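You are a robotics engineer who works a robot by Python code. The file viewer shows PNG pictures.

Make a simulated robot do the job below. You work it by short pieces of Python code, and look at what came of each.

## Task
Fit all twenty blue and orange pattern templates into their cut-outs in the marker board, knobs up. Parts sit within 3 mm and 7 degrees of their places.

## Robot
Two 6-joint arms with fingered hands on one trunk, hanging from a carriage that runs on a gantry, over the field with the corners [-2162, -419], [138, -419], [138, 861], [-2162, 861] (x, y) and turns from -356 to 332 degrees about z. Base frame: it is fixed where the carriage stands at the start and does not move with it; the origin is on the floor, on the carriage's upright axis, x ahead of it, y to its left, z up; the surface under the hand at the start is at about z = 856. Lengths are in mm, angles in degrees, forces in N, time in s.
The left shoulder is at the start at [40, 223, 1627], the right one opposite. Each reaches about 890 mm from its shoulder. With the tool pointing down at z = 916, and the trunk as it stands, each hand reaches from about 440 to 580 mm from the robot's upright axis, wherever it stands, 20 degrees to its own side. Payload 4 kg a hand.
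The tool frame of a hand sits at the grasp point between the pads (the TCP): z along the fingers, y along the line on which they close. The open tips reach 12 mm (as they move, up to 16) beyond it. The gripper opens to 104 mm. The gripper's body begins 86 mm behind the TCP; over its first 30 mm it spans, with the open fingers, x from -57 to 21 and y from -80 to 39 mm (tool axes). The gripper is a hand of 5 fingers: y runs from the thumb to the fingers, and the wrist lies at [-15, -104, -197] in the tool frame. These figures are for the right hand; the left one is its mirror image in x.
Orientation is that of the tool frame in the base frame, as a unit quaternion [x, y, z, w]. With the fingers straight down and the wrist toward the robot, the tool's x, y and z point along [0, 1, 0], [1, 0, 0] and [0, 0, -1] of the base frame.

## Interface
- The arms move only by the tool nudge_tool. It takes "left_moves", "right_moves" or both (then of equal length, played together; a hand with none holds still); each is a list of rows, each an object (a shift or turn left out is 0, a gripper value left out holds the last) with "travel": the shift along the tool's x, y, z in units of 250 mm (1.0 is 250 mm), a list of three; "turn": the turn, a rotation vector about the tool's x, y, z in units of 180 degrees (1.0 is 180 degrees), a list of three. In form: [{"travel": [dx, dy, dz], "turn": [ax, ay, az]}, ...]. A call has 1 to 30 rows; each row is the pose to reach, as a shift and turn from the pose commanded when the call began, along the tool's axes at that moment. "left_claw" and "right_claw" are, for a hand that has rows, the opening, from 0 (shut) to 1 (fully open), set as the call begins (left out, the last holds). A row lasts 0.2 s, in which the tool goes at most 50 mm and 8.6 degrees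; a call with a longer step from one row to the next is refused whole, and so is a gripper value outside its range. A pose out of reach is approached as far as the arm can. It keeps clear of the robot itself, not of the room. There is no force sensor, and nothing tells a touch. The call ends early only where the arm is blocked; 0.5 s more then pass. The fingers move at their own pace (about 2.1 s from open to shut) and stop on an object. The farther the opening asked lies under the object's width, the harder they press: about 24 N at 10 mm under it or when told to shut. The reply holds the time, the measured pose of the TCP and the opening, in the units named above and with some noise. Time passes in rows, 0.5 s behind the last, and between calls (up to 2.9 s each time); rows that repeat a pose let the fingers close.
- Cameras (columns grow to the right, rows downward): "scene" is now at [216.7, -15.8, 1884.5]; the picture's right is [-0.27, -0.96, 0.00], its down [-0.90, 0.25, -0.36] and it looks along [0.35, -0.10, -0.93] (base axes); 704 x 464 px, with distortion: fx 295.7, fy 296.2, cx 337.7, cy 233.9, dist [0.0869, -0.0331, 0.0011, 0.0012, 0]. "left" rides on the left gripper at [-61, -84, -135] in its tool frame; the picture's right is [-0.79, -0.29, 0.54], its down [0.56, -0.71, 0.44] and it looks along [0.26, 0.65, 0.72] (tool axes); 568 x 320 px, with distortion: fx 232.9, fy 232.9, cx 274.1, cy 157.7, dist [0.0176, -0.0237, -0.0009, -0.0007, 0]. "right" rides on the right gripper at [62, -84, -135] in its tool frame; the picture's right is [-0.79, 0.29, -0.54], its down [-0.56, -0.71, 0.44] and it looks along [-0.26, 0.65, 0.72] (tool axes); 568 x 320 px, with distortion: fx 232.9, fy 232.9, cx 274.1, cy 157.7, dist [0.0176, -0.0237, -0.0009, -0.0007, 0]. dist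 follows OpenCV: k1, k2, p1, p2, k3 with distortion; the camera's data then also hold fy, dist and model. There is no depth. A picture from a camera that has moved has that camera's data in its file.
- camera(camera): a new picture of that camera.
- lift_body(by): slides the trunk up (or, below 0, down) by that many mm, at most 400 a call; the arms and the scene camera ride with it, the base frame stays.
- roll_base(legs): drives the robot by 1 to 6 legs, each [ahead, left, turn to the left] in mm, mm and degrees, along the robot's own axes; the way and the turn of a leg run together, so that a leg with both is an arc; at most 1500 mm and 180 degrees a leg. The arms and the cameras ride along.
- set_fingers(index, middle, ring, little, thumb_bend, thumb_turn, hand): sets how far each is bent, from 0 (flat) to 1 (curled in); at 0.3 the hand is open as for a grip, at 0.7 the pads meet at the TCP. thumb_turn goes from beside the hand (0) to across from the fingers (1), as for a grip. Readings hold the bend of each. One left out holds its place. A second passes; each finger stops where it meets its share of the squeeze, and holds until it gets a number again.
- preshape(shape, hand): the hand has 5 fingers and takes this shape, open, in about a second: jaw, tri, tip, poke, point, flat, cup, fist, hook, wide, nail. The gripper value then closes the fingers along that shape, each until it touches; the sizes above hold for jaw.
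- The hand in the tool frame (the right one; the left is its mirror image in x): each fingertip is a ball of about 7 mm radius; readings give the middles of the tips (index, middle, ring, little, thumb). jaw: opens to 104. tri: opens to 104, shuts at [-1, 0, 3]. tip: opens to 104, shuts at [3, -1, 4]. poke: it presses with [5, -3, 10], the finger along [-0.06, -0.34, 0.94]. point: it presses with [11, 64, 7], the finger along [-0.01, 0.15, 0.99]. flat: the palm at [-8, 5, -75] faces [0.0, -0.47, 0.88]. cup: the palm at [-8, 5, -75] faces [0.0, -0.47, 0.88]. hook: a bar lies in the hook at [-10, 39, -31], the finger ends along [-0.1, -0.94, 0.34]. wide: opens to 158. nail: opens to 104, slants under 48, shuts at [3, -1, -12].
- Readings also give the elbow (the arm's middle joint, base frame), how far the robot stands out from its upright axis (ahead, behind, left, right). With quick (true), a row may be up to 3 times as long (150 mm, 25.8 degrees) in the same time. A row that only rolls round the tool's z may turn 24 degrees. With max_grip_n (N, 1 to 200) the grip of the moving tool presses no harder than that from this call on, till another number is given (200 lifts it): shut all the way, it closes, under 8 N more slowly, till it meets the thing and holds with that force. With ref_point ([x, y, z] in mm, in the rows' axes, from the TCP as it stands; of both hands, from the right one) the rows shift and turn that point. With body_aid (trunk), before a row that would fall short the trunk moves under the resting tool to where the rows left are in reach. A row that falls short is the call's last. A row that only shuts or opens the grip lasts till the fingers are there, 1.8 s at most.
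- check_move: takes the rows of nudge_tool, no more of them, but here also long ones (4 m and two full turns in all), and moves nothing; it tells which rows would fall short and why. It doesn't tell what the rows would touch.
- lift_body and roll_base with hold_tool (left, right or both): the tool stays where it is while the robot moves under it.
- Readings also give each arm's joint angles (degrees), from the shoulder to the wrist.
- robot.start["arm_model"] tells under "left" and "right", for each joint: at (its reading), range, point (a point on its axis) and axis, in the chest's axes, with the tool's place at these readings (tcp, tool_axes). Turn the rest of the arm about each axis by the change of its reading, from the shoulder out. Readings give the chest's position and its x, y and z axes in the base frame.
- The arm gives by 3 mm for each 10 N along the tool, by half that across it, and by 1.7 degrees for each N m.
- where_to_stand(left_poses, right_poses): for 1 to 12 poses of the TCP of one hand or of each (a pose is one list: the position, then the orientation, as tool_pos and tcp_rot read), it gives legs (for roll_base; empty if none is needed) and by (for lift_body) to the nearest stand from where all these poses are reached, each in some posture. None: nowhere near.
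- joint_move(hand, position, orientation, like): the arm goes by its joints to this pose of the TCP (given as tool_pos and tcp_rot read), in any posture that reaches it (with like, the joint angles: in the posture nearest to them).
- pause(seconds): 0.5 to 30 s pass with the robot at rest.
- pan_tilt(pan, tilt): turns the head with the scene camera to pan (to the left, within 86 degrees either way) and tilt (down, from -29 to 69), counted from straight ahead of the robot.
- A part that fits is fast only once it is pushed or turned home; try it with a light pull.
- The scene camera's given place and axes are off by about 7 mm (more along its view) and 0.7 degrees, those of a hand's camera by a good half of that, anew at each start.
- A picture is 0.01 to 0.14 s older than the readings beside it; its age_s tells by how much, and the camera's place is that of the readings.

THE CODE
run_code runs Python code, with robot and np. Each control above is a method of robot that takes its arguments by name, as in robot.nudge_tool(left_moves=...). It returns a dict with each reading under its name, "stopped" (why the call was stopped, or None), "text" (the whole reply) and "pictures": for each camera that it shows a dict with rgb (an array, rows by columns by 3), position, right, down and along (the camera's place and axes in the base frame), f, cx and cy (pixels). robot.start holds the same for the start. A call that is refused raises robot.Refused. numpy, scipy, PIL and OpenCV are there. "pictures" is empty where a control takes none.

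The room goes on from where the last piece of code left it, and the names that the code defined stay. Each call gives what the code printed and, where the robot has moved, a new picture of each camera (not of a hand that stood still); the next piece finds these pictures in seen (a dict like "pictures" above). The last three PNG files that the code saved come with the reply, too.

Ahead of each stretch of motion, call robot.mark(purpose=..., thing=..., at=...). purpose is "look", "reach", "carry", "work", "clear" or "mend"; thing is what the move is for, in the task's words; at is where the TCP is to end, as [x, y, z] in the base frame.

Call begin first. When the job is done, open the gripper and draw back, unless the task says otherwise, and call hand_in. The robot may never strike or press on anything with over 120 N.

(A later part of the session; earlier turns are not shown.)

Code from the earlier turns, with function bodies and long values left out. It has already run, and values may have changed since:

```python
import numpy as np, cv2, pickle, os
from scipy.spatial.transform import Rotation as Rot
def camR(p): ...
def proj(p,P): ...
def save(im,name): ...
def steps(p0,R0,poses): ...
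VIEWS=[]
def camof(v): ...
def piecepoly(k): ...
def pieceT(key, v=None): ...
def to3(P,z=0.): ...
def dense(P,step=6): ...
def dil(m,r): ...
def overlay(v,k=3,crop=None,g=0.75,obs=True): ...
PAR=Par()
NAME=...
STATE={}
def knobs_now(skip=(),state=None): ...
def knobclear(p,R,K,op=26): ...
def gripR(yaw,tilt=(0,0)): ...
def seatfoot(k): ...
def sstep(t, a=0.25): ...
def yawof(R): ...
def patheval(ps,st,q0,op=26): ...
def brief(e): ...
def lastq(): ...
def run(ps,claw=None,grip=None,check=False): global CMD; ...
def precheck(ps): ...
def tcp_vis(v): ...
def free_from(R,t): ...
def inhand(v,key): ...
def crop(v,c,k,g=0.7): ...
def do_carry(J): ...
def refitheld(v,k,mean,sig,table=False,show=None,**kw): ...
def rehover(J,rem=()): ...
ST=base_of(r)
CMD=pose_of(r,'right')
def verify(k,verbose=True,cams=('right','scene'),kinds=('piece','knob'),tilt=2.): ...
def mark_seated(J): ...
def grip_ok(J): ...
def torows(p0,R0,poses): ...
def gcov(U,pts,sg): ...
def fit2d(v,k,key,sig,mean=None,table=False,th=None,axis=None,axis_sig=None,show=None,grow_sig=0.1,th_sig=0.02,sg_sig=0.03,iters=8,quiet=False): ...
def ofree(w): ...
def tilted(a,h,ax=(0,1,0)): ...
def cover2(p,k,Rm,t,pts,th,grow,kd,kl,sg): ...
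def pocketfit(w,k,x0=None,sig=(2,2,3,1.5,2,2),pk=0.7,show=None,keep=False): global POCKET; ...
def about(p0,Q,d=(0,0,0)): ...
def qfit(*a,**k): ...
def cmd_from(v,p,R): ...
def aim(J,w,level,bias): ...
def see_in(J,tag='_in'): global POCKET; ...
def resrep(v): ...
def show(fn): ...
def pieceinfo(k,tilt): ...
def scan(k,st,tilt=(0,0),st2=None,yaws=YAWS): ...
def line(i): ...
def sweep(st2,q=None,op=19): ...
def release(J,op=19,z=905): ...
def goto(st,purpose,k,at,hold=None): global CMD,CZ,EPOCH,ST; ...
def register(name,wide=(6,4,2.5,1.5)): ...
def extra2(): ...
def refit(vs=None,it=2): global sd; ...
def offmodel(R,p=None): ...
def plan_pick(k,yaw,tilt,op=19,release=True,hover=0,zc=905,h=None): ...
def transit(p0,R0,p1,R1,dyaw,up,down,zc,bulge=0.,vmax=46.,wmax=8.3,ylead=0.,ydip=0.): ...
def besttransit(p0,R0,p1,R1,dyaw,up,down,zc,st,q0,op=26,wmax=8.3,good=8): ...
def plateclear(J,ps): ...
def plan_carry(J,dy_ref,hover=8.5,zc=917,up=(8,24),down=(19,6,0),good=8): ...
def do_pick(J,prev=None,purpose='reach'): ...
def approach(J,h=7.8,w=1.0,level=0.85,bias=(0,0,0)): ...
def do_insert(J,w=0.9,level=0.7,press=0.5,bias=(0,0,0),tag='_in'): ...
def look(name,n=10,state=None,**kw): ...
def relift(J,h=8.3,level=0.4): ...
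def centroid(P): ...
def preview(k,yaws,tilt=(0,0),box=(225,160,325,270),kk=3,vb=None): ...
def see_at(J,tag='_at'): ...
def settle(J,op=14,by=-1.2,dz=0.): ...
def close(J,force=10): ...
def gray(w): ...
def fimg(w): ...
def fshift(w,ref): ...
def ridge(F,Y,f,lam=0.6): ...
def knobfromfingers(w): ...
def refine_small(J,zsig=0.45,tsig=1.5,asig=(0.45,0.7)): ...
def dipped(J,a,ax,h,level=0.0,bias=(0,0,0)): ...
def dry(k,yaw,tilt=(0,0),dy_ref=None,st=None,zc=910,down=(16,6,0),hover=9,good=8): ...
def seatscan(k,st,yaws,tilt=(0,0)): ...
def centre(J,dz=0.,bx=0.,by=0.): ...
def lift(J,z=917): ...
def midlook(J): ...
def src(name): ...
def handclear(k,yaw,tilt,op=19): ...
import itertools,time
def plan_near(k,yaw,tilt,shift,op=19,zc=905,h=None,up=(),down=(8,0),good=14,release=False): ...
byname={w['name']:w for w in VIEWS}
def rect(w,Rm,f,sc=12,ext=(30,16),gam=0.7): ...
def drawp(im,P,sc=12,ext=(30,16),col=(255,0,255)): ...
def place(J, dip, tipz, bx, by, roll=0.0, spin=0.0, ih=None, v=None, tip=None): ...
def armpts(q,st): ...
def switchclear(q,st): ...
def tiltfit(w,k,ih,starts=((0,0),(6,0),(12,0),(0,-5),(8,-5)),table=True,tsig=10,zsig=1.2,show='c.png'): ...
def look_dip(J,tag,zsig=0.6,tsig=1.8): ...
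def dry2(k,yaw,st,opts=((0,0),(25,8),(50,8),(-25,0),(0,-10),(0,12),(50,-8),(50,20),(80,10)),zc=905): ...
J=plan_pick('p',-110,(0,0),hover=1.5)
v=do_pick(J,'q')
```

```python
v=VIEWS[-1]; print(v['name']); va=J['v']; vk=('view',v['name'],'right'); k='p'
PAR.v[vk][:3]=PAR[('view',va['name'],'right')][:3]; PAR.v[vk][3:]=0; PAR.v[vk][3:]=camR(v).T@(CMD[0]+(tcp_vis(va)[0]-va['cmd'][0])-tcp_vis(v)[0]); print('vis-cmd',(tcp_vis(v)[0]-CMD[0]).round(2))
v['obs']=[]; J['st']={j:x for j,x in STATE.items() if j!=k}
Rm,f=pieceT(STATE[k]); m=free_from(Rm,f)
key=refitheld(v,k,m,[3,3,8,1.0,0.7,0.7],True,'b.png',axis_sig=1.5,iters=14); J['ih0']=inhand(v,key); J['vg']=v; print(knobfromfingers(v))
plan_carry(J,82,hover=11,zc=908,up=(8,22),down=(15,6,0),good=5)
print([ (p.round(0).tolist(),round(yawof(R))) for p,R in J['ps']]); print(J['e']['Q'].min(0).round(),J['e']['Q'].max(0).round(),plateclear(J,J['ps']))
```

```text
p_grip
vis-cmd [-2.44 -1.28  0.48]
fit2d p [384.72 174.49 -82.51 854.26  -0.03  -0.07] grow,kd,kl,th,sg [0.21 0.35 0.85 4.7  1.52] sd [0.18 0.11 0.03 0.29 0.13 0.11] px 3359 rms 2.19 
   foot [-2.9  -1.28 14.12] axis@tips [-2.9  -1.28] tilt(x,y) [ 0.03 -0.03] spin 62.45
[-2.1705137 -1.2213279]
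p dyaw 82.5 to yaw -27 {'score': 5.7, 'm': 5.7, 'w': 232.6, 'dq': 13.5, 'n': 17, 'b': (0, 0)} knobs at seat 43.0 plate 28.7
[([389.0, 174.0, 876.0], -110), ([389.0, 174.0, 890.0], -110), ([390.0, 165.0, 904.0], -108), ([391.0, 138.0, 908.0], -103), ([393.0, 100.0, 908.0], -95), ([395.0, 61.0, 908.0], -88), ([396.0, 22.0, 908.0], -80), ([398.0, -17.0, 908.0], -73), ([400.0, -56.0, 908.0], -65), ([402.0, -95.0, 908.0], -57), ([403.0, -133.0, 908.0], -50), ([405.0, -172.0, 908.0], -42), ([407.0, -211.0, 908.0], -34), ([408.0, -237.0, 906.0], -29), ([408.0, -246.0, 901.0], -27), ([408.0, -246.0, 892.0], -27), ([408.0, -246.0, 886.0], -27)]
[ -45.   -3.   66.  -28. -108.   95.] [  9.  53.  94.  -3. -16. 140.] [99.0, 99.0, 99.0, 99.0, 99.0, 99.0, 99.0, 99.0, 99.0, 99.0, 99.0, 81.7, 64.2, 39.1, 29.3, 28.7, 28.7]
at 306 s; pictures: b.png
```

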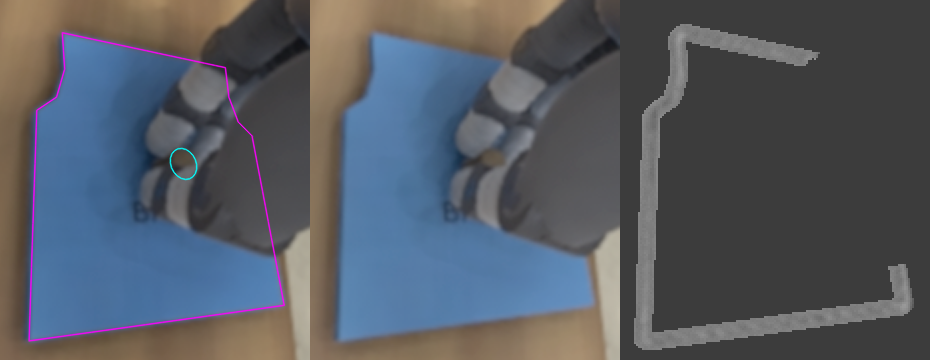

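```python
v=do_carry(J); rehover(J)
save(overlay(v,3,(100,40,400,320)),'a.png')
```

```text
tips [[5.9, 6.8, 2.7], [-10.4, 9.3, 4.2], [0.1, -9.3, 1.5]]
p_hov t 309.5 tcp [ 407.09 -248.64  886.18] yaw -27.57 err [-1.4  -2.61  0.54] [ 0.08  0.16 -0.09] read-cam [ 1.   1.2 -0.1] open 4.2 cz 1489.4
located (177, 0.21)
fit2d p [ 405.83 -249.35   -2.18  871.64    2.08    1.71] grow,kd,kl,th,sg [0.27 0.27 0.94 4.7  1.52] sd [0.07 0.14 0.04 0.2  0.25 0.16] px 2983 rms 1.19 
   foot [-2.94 -0.35 14.06] axis@tips [-3.11  0.04] tilt(x,y) [-0.99  2.26] spin 64.61
   was foot [-2.9  -1.28 14.12] axis@tips [-2.89 -1.28] tilt(x,y) [ 0.03 -0.03] spin 62.45
   off seat: xy [ 0.58 -0.84] spin -2.18 height 11.26 tilt [2.1 1.7] | vis-cmd [-0.94 -0.91  0.05]
   off seat: xy [ 0.61 -0.83] spin -2.19 height 11.24 tilt [2.1 1.7] mad 0.18 zs-zb [1.65598299]
at 309 s; pictures: scene, right, b.png, a.png
```

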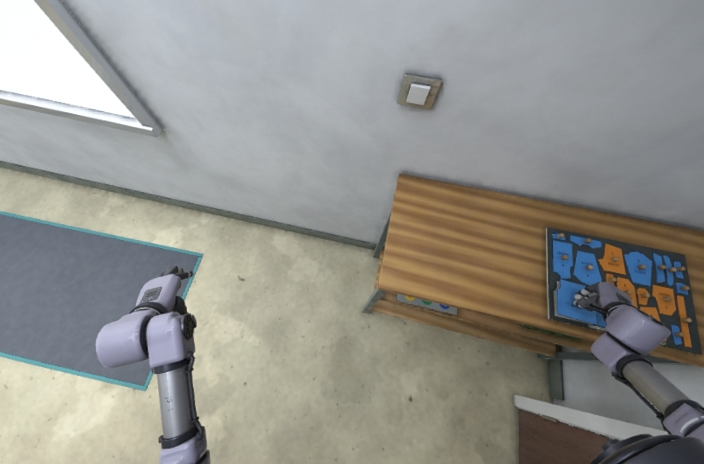

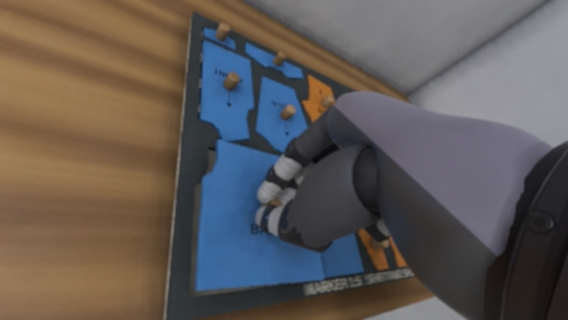

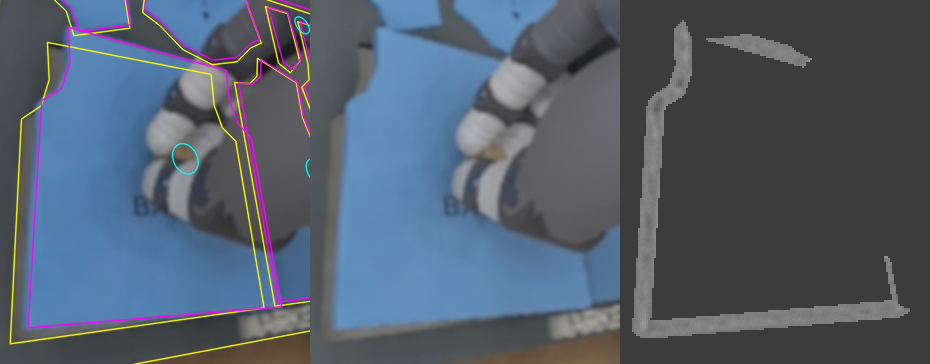

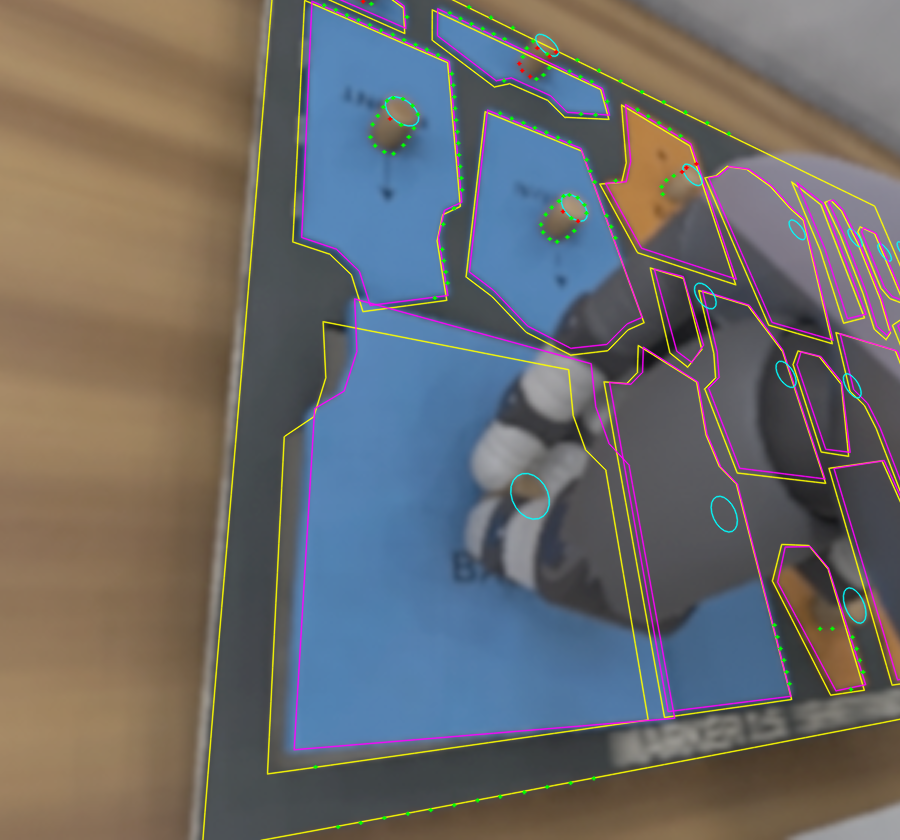

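```python
v=approach(J,h=6.3,w=1.0,level=0.9)
```

```text
correction [ -1.1    1.34 -11.29] [-1.84 -1.58  2.19]
tips [[5.9, 6.8, 2.7], [-10.4, 9.3, 4.2], [0.1, -9.3, 1.5]]
p_hov2 t 310.3 tcp [ 404.43 -245.17  880.84] yaw -25.52 err [-2.95 -0.47  0.18] [-0.    0.03 -0.25] read-cam [ 1.9 -0.8  0.8] open 3.5 cz 1489.4
located (168, 0.19)
fit2d p [ 404.25 -247.98    0.64  866.62    0.26   -0.71] grow,kd,kl,th,sg [0.25 0.26 0.89 4.7  1.51] sd [0.08 0.15 0.05 0.2  0.26 0.17] px 3092 rms 1.11 
   foot [-2.98 -0.34 14.13] axis@tips [-3.24 -0.04] tilt(x,y) [-1.48  1.7 ] spin 63.81
   was foot [-2.9  -1.28 14.12] axis@tips [-2.89 -1.28] tilt(x,y) [ 0.03 -0.03] spin 62.45
   off seat: xy [-0.98  0.53] spin 0.64 height 6.24 tilt [ 0.3 -0.7] | vis-cmd [-1.94 -0.3   0.05]
   off seat: xy [-0.99  0.54] spin 0.64 height 6.24 tilt [ 0.3 -0.7] mad 0.18 zs-zb [1.65574334]
at 310 s; pictures: scene, right, b.png
```

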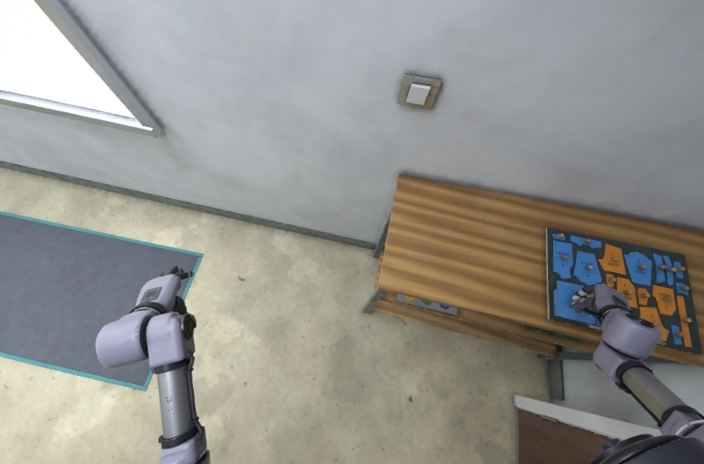

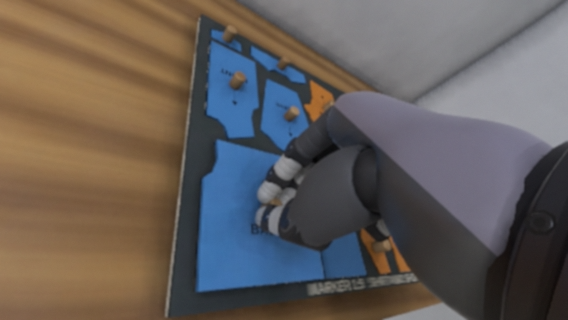

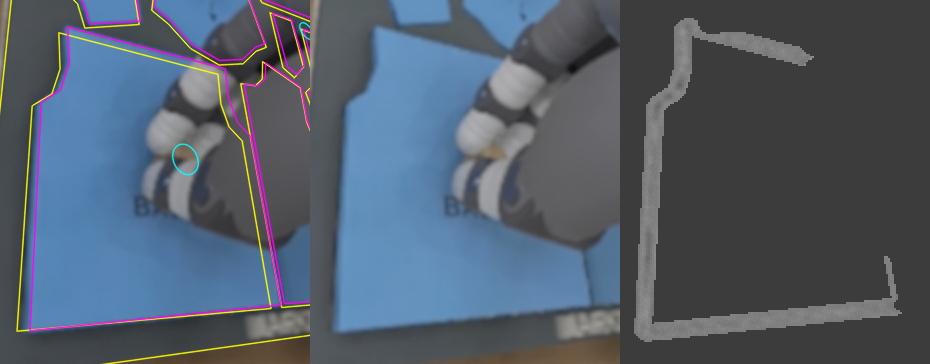

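```python
v=approach(J,h=4.6,w=1.0,level=0.9)
```

```text
correction [ 1.18 -0.5  -6.27] [-0.22  0.64 -0.64]
tips [[5.9, 6.8, 2.7], [-10.4, 9.3, 4.2], [0.1, -9.3, 1.5]]
p_hov3 t 311.2 tcp [ 407.76 -246.04  879.44] yaw -26.11 err [-0.8  -0.85  0.45] [ 0.16 -0.06 -0.2 ] read-cam [ 0.1  0.3 -0.5] open 3.5 cz 1489.4
located (160, 0.17)
fit2d p [ 406.32 -248.71   -0.13  865.36   -0.33   -0.68] grow,kd,kl,th,sg [0.22 0.26 0.84 4.7  1.5 ] sd [0.08 0.15 0.05 0.2  0.27 0.17] px 3052 rms 1.30 
   foot [-3.13 -0.29 14.17] axis@tips [-3.34 -0.12] tilt(x,y) [-1.22  1.01] spin 64.02
   was foot [-2.9  -1.28 14.12] axis@tips [-2.89 -1.28] tilt(x,y) [ 0.03 -0.03] spin 62.45
   off seat: xy [ 1.09 -0.19] spin -0.13 height 4.98 tilt [-0.3 -0.7] | vis-cmd [-0.86 -0.38  0.48]
   off seat: xy [ 1.09 -0.2 ] spin -0.13 height 4.98 tilt [-0.3 -0.7] mad 0.18 zs-zb [1.65549239]
at 311 s; pictures: scene, b.png
```

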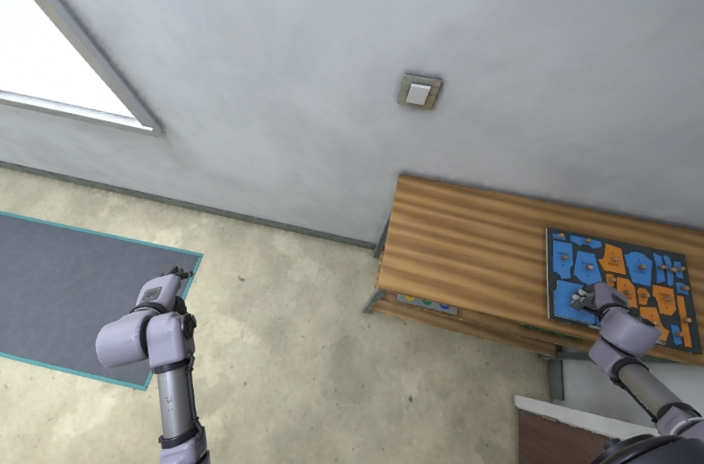

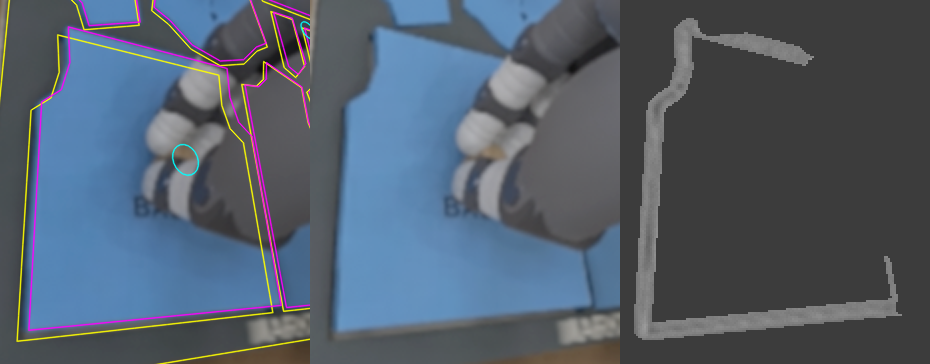

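```python
pc,Rc,h0=aim(J,1.0,0.0,(0.05,0.05,0)); Rc=CMD[1]
x=PAR[J['key']]; d=seatfoot('p')[:2]-x[:2]+[0.05,0.0]; pc=np.r_[CMD[0][:2]+d,CMD[0][2]-(x[3]-PAR['zs'][0])]; print((pc-CMD[0]).round(2))
r=run([(pc+[0,0,4.7],Rc),(pc+[0,0,3.4],Rc),(pc+[0,0,1.6],Rc),(pc+[0,0,-0.5],Rc)]); print(np.array(r['right_fingertips'])[[0,1,4]].tolist())
v=see_in(J,'_in')
save(overlay(v,3,(100,40,400,320)),'a.png')
```

```text
correction [-1.04  0.25 -4.98] [-0.    0.    0.13]
[-1.04  0.2  -4.98]
[[5.9, 6.8, 2.7], [-10.4, 9.3, 4.2], [0.1, -9.3, 1.5]]
p_in t 312.2 tcp [ 406.75 -245.92  875.3 ] yaw -25.96 err [-0.77 -0.93  1.8 ] [ 0.16 -0.13 -0.06] read-cam [-0.2 -2.6 -0. ] open 3.5 cz 1489.5
(167, 0.21) hand over target [ 0.38 -0.83  0.25]
p_in p xy [ 0.33 -0.82] spin -0.05 top 1.99 tilt [ 0.  -0.1] corners 1.9..2.1 gap 0.24 sd [0.1 0.2 0.  0.2 0.2 0.2] grow 0.31 rms 1.33 
   foot [-3.22 -0.37 14.08] axis@tips [-3.43 -0.06] tilt(x,y) [-1.21  1.76] spin 63.98
at 312 s; pictures: scene, right, b.png, a.png
```

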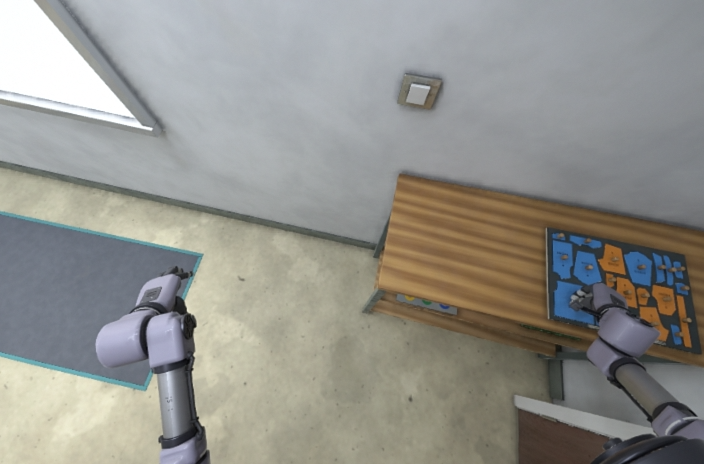

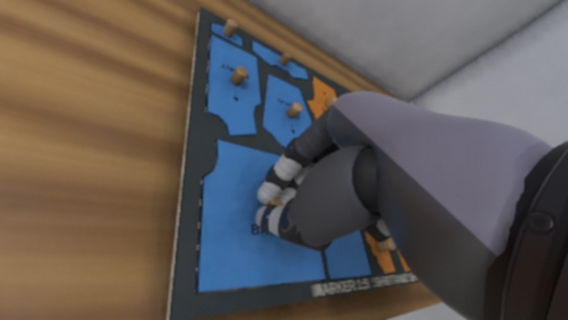

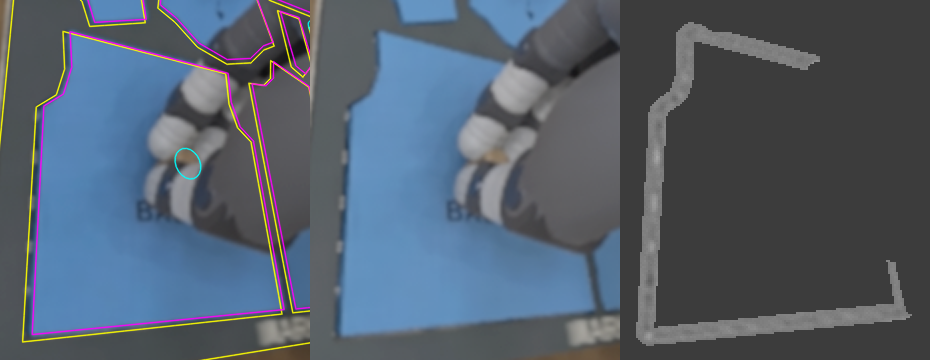

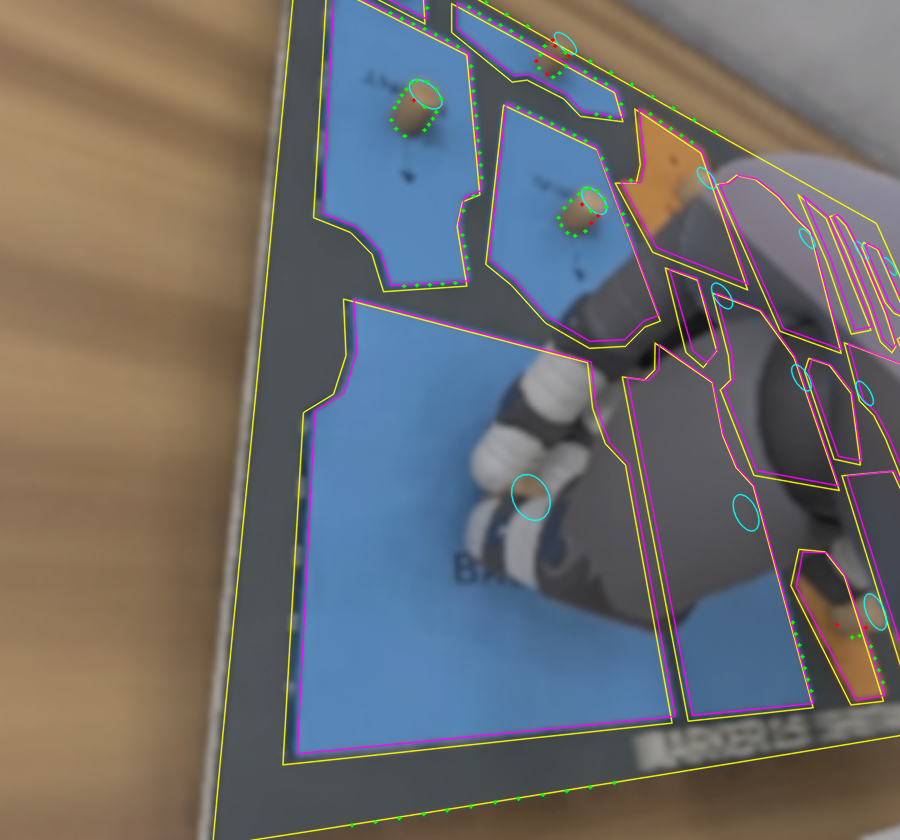

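```python
mark_seated(J)
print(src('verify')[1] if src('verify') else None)
import io,contextlib
def visible(w,k):
    if w.get('cam')!='right' or 'mask' not in w or not w.get('obs') or w['state'].get(k,('x',))[0]!='seat': return 0,0
    c=camof(w); sf=seatfoot(k); X=to3(dense(piecepoly(k),3))+sf; u=proj(c,X); ok=np.isfinite(u).all(1); u=np.nan_to_num(u,nan=-9)
    ok&=(u[:,0]>3)&(u[:,1]>3)&(u[:,0]<564)&(u[:,1]<316); ui=np.clip(u,0,[567,319]).astype(int); ok&=~(dil(w['mask'],3)[ui[:,1],ui[:,0]]>0)
    return ok.mean(),np.linalg.norm(sf-c['position'])
for k in sorted(NAME):
    if len(k)>1: continue
    c=[(i,w,)+visible(w,k) for i,w in enumerate(VIEWS)]; c=[a for a in c if a[2]>0.7 and a[3]<330]
    print('--',k,NAME[k],len(c))
    for i,w,fr,d in c[-2:]:
        print('   vis %.2f d %.0f '%(fr,d),end='')
        try: pocketfit(w,k,pk=0.3)
        except Exception as ex: print(w['name'],'fail',ex)
```

```text
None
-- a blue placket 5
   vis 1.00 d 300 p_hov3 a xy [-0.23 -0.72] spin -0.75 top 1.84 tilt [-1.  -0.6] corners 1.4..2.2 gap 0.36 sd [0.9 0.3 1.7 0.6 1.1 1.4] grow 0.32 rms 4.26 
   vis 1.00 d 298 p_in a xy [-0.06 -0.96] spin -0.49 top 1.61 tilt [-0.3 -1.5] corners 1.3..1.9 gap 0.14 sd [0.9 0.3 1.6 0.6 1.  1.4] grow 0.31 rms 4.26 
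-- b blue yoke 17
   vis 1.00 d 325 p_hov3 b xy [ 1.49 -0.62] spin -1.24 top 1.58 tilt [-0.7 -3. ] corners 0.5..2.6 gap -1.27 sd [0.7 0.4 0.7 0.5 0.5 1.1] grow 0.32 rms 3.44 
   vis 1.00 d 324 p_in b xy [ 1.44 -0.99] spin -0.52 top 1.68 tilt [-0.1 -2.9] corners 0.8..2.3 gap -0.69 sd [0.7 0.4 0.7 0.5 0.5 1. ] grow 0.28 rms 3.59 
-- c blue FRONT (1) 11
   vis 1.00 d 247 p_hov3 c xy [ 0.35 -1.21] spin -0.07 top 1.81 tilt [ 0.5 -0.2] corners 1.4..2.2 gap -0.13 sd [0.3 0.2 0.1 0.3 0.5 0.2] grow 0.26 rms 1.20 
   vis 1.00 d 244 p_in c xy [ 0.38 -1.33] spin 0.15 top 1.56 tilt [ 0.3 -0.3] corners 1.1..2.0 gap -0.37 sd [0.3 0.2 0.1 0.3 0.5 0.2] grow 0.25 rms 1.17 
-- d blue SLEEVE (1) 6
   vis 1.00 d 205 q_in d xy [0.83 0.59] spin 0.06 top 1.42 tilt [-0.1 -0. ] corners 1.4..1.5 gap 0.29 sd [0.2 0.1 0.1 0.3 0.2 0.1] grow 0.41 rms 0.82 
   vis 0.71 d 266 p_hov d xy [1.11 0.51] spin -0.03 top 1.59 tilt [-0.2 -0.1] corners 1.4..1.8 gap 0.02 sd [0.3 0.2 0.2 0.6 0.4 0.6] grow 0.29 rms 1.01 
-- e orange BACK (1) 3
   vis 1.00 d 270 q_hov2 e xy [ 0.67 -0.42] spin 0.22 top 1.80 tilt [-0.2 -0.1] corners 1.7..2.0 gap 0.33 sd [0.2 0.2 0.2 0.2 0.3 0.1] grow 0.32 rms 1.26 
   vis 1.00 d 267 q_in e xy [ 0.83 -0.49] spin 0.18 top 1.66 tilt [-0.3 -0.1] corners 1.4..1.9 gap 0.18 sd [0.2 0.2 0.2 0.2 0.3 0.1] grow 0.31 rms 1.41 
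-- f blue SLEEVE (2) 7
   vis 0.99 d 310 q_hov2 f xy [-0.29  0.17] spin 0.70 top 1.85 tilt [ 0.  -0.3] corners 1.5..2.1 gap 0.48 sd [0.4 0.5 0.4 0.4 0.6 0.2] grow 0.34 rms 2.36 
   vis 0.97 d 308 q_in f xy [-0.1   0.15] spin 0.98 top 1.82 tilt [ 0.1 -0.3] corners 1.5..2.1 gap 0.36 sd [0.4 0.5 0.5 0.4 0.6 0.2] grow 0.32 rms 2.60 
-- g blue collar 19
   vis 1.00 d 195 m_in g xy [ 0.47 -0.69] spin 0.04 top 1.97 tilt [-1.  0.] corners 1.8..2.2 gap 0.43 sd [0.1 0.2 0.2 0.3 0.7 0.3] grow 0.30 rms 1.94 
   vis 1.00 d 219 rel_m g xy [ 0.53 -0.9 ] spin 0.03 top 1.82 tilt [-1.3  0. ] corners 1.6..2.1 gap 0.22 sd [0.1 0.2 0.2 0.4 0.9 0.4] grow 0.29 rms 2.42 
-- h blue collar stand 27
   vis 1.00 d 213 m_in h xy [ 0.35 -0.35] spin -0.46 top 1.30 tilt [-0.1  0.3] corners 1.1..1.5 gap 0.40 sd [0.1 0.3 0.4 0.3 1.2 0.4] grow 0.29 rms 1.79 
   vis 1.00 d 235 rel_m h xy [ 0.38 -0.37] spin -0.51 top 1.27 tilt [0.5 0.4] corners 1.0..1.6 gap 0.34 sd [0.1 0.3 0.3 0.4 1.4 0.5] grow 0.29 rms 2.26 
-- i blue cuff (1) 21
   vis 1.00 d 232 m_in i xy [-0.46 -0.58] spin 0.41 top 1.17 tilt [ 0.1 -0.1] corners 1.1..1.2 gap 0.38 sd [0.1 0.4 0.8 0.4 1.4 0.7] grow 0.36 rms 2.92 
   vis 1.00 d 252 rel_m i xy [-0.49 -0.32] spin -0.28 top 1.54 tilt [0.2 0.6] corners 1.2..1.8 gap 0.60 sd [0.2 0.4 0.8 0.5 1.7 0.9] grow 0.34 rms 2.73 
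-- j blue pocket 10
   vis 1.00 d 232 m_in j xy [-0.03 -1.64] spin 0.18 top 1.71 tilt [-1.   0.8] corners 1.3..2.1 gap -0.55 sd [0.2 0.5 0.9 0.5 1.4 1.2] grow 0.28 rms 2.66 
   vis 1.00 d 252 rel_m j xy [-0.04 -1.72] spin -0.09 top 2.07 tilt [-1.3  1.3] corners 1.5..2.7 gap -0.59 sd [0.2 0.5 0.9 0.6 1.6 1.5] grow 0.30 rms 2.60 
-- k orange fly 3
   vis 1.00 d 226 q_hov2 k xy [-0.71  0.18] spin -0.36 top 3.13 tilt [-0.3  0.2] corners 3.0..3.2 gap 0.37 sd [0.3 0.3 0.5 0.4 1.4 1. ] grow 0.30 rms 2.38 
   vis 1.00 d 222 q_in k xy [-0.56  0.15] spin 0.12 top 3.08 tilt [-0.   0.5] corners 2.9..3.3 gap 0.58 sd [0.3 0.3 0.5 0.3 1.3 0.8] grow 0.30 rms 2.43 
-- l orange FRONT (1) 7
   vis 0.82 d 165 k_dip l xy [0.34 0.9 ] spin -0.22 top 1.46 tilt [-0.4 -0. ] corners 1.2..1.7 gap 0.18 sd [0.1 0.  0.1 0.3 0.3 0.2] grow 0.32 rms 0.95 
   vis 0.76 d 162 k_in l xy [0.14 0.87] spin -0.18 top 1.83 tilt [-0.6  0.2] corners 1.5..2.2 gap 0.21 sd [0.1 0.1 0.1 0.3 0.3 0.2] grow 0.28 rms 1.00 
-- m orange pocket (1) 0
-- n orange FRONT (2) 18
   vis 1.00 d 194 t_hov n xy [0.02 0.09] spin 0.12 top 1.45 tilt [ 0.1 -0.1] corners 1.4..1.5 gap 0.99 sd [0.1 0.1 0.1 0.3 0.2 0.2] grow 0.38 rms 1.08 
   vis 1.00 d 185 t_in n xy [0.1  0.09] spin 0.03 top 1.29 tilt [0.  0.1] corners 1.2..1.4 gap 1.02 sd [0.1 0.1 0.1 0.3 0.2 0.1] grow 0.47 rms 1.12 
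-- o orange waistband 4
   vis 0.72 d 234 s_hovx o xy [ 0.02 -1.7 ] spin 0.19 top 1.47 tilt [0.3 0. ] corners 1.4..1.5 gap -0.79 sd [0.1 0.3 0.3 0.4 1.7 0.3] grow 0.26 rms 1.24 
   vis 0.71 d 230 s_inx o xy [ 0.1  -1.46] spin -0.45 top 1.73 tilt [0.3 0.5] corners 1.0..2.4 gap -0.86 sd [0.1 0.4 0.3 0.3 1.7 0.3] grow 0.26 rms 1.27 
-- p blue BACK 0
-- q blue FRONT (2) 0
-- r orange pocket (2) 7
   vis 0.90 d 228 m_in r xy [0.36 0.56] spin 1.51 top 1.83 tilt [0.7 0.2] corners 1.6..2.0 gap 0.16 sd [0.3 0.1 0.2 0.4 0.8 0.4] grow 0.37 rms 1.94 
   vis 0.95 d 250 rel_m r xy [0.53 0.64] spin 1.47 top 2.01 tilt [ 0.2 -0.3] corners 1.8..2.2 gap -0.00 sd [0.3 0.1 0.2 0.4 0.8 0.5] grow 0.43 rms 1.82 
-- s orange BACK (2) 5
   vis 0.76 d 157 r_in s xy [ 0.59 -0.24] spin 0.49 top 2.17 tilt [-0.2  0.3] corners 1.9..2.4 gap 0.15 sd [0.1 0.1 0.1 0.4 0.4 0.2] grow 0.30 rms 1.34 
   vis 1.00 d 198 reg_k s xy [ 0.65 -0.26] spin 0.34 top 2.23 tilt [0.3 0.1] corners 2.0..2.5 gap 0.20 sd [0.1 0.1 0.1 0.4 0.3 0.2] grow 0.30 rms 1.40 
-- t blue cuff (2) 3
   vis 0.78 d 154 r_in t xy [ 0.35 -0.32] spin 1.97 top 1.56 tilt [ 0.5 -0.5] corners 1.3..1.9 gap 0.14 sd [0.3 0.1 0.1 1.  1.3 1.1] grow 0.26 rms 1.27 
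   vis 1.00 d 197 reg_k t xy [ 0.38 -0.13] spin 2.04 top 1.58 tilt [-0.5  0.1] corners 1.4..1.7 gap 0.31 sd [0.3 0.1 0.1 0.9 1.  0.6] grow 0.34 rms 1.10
at 312 s; pictures: none, as the robot has not moved
```

```python
vm=[w for w in VIEWS if w['name']=='rel_m'][0]; c0=camof(vm); t0_,R0_=tcp_vis(vm); M=dil(vm['mask'],3)>0
def visfrom(p,R,k):
    X=to3(dense(piecepoly(k),4))+seatfoot(k); Xv=((X-p)@R)@R0_.T+t0_; u=proj(c0,Xv); ok=np.isfinite(u).all(1); u=np.nan_to_num(u,nan=-9)
    ok&=(u[:,0]>3)&(u[:,1]>3)&(u[:,0]<564)&(u[:,1]<316); ui=np.clip(u,0,[567,319]).astype(int); ok&=~M[ui[:,1],ui[:,0]]; return ok.mean()
out=[]
for x,y,z,yaw in itertools.product((260,300,340),(-420,-380,-340,-300,-250),(930,960,990),(-40,-26,-10)):
    p=np.array([x,y,z],float); R=gripR(yaw,(0,0)); vv={k:visfrom(p,R,k) for k in 'kmpq'}
    out.append((min(vv.values())+0.2*sum(vv.values())-np.linalg.norm(p-CMD[0])/1500,x,y,z,yaw,vv))
out.sort(key=lambda a:-a[0])
for o in out[:12]:
    p=np.array(o[1:4],float); R=gripR(o[4],(0,0)); ps=transit(*CMD,p,R,o[4]-yawof(CMD[1]),[10,26],[],p[2]-20); e=patheval(ps,ST,lastq(),19)
    print(o[1:5],{k:round(x,2) for k,x in o[5].items()},brief(e))
```

```text
(340, -340, 930, -40) {'k': np.float64(1.0), 'm': np.float64(1.0), 'p': np.float64(1.0), 'q': np.float64(1.0)} {'score': -5.8, 'm': -5.8, 'w': 165.7, 'dq': 26.2, 'n': 6}
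(340, -340, 960, -40) {'k': np.float64(1.0), 'm': np.float64(1.0), 'p': np.float64(1.0), 'q': np.float64(1.0)} {'score': -99, 'fail': 4}
(300, -300, 960, -40) {'k': np.float64(1.0), 'm': np.float64(1.0), 'p': np.float64(1.0), 'q': np.float64(1.0)} {'score': -99, 'fail': 4}
(300, -340, 930, -40) {'k': np.float64(1.0), 'm': np.float64(1.0), 'p': np.float64(1.0), 'q': np.float64(1.0)} {'score': -99, 'fail': 6}
Traceback (most recent call last):
  File "code255", line 11, in <module>
    p=np.array(o[1:4],float); R=gripR(o[4],(0,0)); ps=transit(*CMD,p,R,o[4]-yawof(CMD[1]),[10,26],[],p[2]-20); e=patheval(ps,ST,lastq(),19)
                                                                                                                 ~~~~~~~~^^^^^^^^^^^^^^^^^^
TypeError: 'NoneType' object is not iterable
at 312 s; pictures: none, as the robot has not moved
```

```python
print(lastq().round())
def lin(p1,R1,up=(10,26)):
    p0,R0=CMD; ps=[(p0+[0,0,h],R0) for h in up]; pa=ps[-1][0]; rv=Rot.from_matrix(R1@R0.T).as_rotvec()
    for n in range(2,28):
        s=sstep(np.arange(1,n+1)/n,min(0.5,2.2/n)); mid=[(pa+(p1-pa)*[a,a,min(1,a*1.5)*(2-min(1,a*1.5))],Rot.from_rotvec(rv*a).as_matrix()@R0) for a in s]
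        m=steps(p0,R0,ps+mid).max(0)
        if m[0]<=42 and m[1]<=8: return ps+mid
out=[]
for x,y,z,yaw in itertools.product((280,320,360),(-420,-380,-340,-300,-260),(940,970,1000),(-85,-70,-55,-40,-26)):
    p=np.array([x,y,z],float); R=gripR(yaw,(0,0)); vv={k:visfrom(p,R,k) for k in 'kmpq'}
    if min(vv.values())<0.8: continue
    ps=lin(p,R); e=patheval(ps,ST,lastq(),19)
    if e['score']>4: out.append((len(ps),x,y,z,yaw,{k:round(float(a),2) for k,a in vv.items()},brief(e),round(np.mean([visfrom(p,R,k) for k in NAME if len(k)==1]),2)))
out.sort(key=lambda a:a[0])
for o in out[:20]: print(o)
```

```text
[-36.  46.  62. -14. -14.  99.]
(10, 360, -300, 940, -70, {'k': 1.0, 'm': 1.0, 'p': 0.91, 'q': 0.9}, {'score': 5.5, 'm': 5.5, 'w': 242.1, 'dq': 7.8, 'n': 10}, np.float64(0.79))
(12, 360, -260, 940, -85, {'k': 1.0, 'm': 1.0, 'p': 1.0, 'q': 0.86}, {'score': 5.5, 'm': 5.5, 'w': 247.3, 'dq': 7.3, 'n': 12}, np.float64(0.82))
at 312 s; pictures: none, as the robot has not moved
```

```python
p1=np.array([358,-295,942.]); R1=gripR(-74,(0,0)); ps=lin(p1,R1); e=patheval(ps,ST,lastq(),19); print(brief(e),{k:round(visfrom(p1,R1,k),2) for k in 'kmpq'})
K=knobs_now(()); Kc=K[np.linalg.norm(K[:,:2]-CMD[0][:2],axis=1)>8]; print(min(knobclear(p,R,Kc,19) for p,R in ps)); assert e['score']>3
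ps=[CMD]+ps; precheck(ps)
robot.mark(purpose='clear',thing=NAME['p']+' template',at=[float(x) for x in p1])
run(ps,claw=19/104.)
v=register('final1'); vf=v
save(overlay(v,2,obs=False),'a.png'); save(crop(v,(0,0,568,320),2,0.8),'c.png')
for k in sorted(NAME):
    if len(k)>1: continue
    fr,d=visible(v,k)
    if fr>0.6:
        print('vis %.2f d %.0f '%(fr,d),end='')
        try: pocketfit(v,k,pk=0.3)
        except Exception as ex: print(k,'fail',ex)
```

```text
{'score': 5.5, 'm': 5.5, 'w': 241.7, 'dq': 7.2, 'n': 11} {'k': np.float64(1.0), 'm': np.float64(1.0), 'p': np.float64(0.94), 'q': np.float64(0.92)}
52.60602313134114
final1 t 315.9 tcp [ 356.96 -297.5   942.68] yaw -74.05 err [-1.04 -2.5   0.68] [ 0.17 -0.27 -0.05] read-cam [ 0.8  0.3 -1. ] open 22.2 cz 1489.4
583 mad 0.24 corr [ 0.0007  0.0003 -0.0001 -0.9208  1.2688 -0.4551] sd [0.0003 0.0003 0.0003 0.0797 0.0923 0.0632] vis-cmd [-1.26 -1.17  0.02] [ 0.13 -0.27 -0.04]
vis 0.78 d 319 final1 b xy [ 0.71 -0.74] spin -0.72 top 1.49 tilt [-0.2 -0.5] corners 1.3..1.7 gap -0.11 sd [0.3 0.2 0.3 0.3 0.4 0.8] grow 0.29 rms 2.82 
vis 1.00 d 270 final1 d xy [0.7  0.74] spin -0.07 top 1.63 tilt [-0.2  0.1] corners 1.5..1.8 gap 0.24 sd [0.2 0.1 0.1 0.4 0.2 0.2] grow 0.34 rms 0.77 
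vis 1.00 d 325 final1 e xy [ 0.65 -0.36] spin 0.20 top 1.83 tilt [-0.3 -0.1] corners 1.6..2.1 gap 0.37 sd [0.2 0.2 0.1 0.3 0.3 0.1] grow 0.31 rms 0.99 
vis 1.00 d 364 final1 f xy [-0.36  0.2 ] spin 0.45 top 2.07 tilt [ 0.  -0.3] corners 1.8..2.3 gap 0.60 sd [0.3 0.4 0.3 0.4 0.5 0.2] grow 0.35 rms 1.04 
vis 1.00 d 406 final1 g xy [ 0.33 -0.85] spin -0.52 top 1.82 tilt [-0.9 -0.8] corners 1.0..2.5 gap -0.05 sd [0.4 0.5 0.5 0.6 1.5 0.6] grow 0.29 rms 4.90 
vis 1.00 d 427 final1 h xy [ 1.24 -1.92] spin -0.19 top 1.02 tilt [-0.5 -0.5] corners 0.6..1.4 gap -1.17 sd [0.5 0.6 0.7 0.6 1.8 0.6] grow 0.29 rms 5.92 
vis 1.00 d 450 final1 i xy [-0.63 -0.76] spin 0.20 top 2.91 tilt [-1.2 -0.1] corners 2.7..3.1 gap 0.29 sd [0.6 1.  1.7 0.7 1.9 1. ] grow 0.31 rms 6.72 
vis 1.00 d 429 final1 j xy [-0.63 -0.14] spin -0.16 top 4.08 tilt [-1.1  0.6] corners 3.7..4.5 gap 0.47 sd [0.5 1.2 1.8 0.8 1.8 1.3] grow 0.35 rms 6.62 
vis 1.00 d 287 final1 k xy [-0.85  1.04] spin -0.98 top 4.82 tilt [-0.4  2.6] corners 3.9..5.8 gap -0.28 sd [0.3 0.3 0.6 0.5 1.3 0.8] grow 0.31 rms 2.56 
vis 1.00 d 301 final1 l xy [-0.16 -0.23] spin -0.77 top 1.75 tilt [-0.3 -0.2] corners 1.5..2.0 gap 0.61 sd [0.1 0.3 0.2 0.5 0.6 0.4] grow 0.35 rms 1.88 
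vis 1.00 d 333 final1 m xy [-0.47  0.84] spin 0.95 top 2.73 tilt [-0.4  0.2] corners 2.6..2.8 gap 0.06 sd [0.3 0.6 1.  0.6 1.5 0.8] grow 0.33 rms 2.40 
vis 1.00 d 378 final1 n xy [-0.22 -0.14] spin -0.07 top 2.11 tilt [ 0.4 -0.4] corners 1.7..2.6 gap 0.90 sd [0.2 0.5 0.5 0.4 0.9 0.5] grow 0.33 rms 1.61 
vis 0.78 d 404 final1 o xy [-0.01 -0.31] spin -0.21 top 2.78 tilt [-0.4  0.3] corners 2.4..3.2 gap 0.57 sd [0.5 0.7 0.7 0.5 1.9 0.5] grow 0.28 rms 2.76 
vis 0.93 d 224 final1 p xy [ 0.33 -0.33] spin -0.12 top 2.34 tilt [-0.6 -0. ] corners 1.8..2.9 gap 0.69 sd [0.1 0.1 0.  0.4 0.2 0.2] grow 0.23 rms 1.49 
vis 0.93 d 258 final1 q xy [-0.06  0.81] spin -0.18 top 2.20 tilt [0.6 0. ] corners 1.9..2.5 gap 0.16 sd [0.1 0.2 0.1 0.4 0.6 0.3] grow 0.35 rms 1.34
at 316 s; pictures: scene, right, a.png, c.png
```

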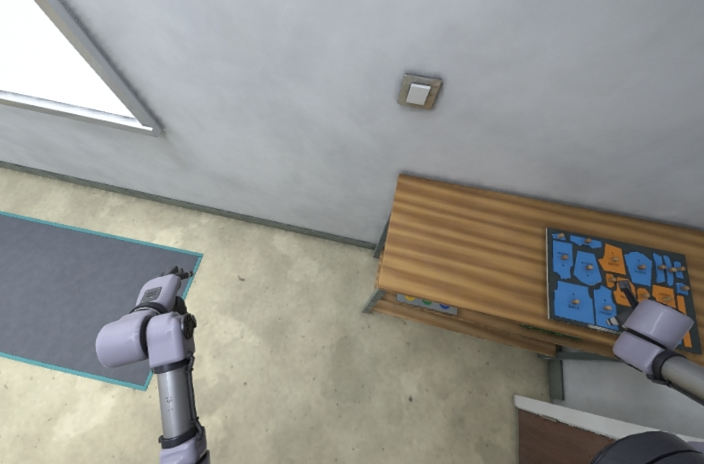

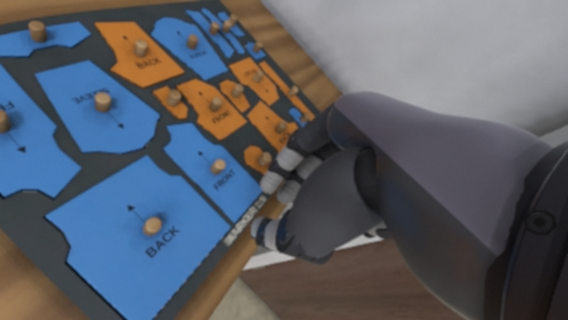

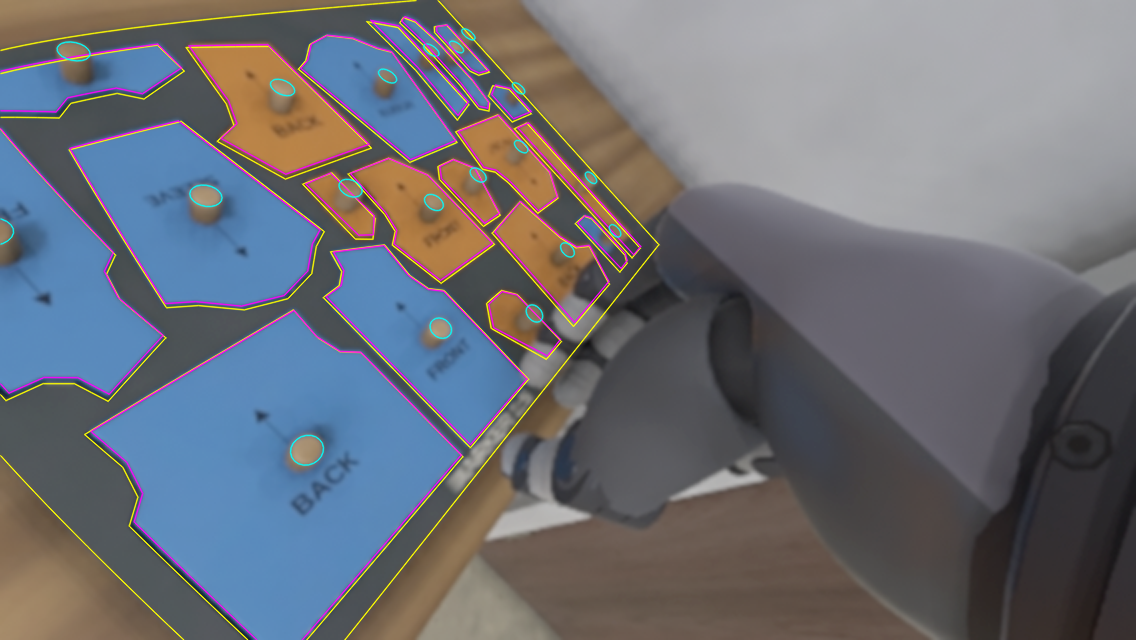

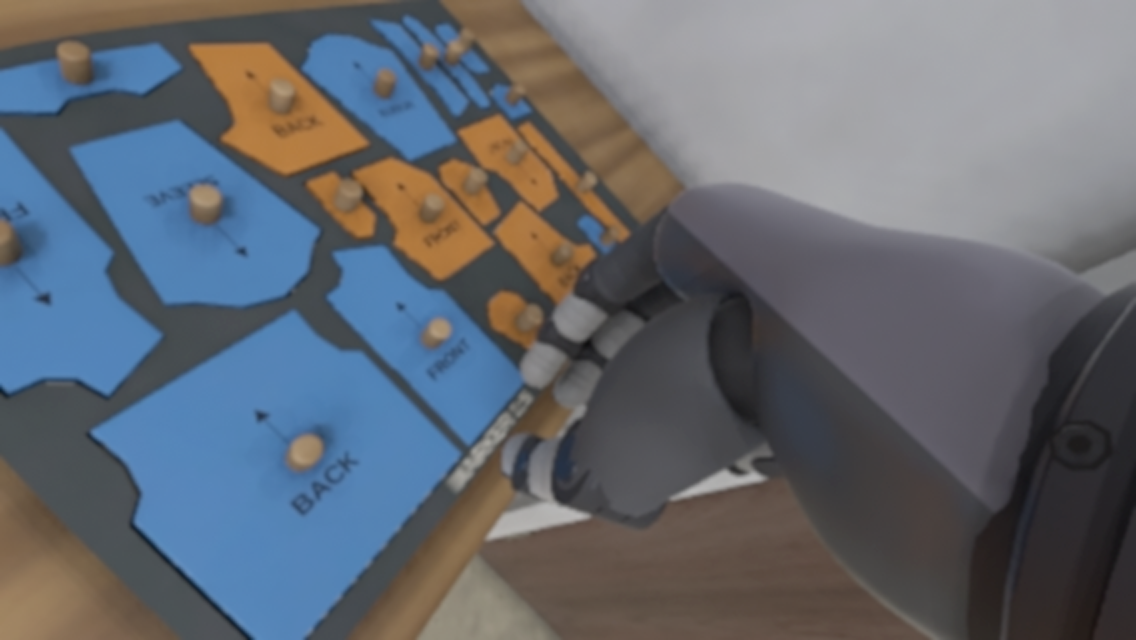

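```python
byname={w['name']:w for w in VIEWS}
def knobmask(w,ks,grow=2):
    M=np.zeros((320,568),np.uint8); a=np.linspace(0,2*np.pi,24)
    for j in ks:
        f=seatfoot(j); X=np.vstack([np.c_[f[0]+6.3*np.cos(a),f[1]+6.3*np.sin(a),np.full(24,f[2]+h)] for h in (0,16.5)]); u=proj(camof(w),X)
        if np.isfinite(u).all() and np.abs(u).max()<1500: cv2.fillConvexPoly(M,cv2.convexHull((u*16).astype(np.int32)),255,8,4)
    return dil(M,grow)
def fit_nok(w,k,**kw):
    old=w['mask']; w['mask']=(old>0)|(knobmask(w,[j for j in NAME if len(j)==1],1)>0); w['mask']=w['mask'].astype(old.dtype)*(255 if old.dtype==np.uint8 and old.max()>1 else 1)
    try: return pocketfit(w,k,pk=0.3,**kw)
    finally: w['mask']=old
ims=[]
for nm in ('q_hov','q_in','final1'):
    w=byname[nm]
    for k in ('k','m','j','r'):
        if visible(w,k)[0]>0.9: fit_nok(w,k)
    f=seatfoot('k'); u=proj(camof(w),f[None])[0]; hw=32 if nm!='final1' else 26; bx=(int(u[0])-hw,int(u[1])-hw,int(u[0])+hw,int(u[1])+hw); kk=int(480/(2*hw))
    base=np.ascontiguousarray(crop(w,bx,kk,0.7)); im=base.copy(); a=np.linspace(0,2*np.pi,40)
    for dz,col in ((0,(0,255,0)),(3.0,(255,0,0))):
        for X in (to3(piecepoly('k'))+f+[0,0,dz],np.c_[f[0]+6*np.cos(a),f[1]+6*np.sin(a),np.full(40,f[2]+14.4+dz)]):
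            uu=(proj(camof(w),X)-bx[:2]+.5)*kk-.5; cv2.polylines(im,[(uu*16).astype(np.int32)],True,col,1,cv2.LINE_AA,4)
    ims.append(cv2.resize(np.vstack([base,im]),(480,960)))
save(np.hstack(ims),'a.png')
```

```text
q_hov k xy [-0.36  0.04] spin 0.92 top 2.84 tilt [0.2 0.6] corners 2.6..3.1 gap 0.65 sd [0.3 0.3 0.6 0.4 1.4 1. ] grow 0.31 rms 2.06 
q_in k xy [-0.52  0.16] spin 0.33 top 3.04 tilt [0.2 0.4] corners 2.9..3.2 gap 0.62 sd [0.3 0.3 0.5 0.3 1.3 0.8] grow 0.29 rms 1.46 
final1 k xy [-0.74  0.78] spin -0.53 top 4.35 tilt [0.1 1.7] corners 3.8..5.0 gap 0.02 sd [0.2 0.3 0.5 0.5 1.4 1. ] grow 0.29 rms 1.69 
final1 m xy [-0.43  0.81] spin 1.20 top 2.67 tilt [0.2 0.1] corners 2.6..2.8 gap 0.03 sd [0.3 0.6 1.  0.6 1.5 0.8] grow 0.32 rms 1.28 
final1 j xy [-0.72 -0.52] spin -1.24 top 3.41 tilt [-1.1  1.4] corners 2.9..4.0 gap 0.13 sd [0.5 1.2 1.8 0.8 1.8 1.2] grow 0.34 rms 3.07
at 316 s; pictures: a.png
```

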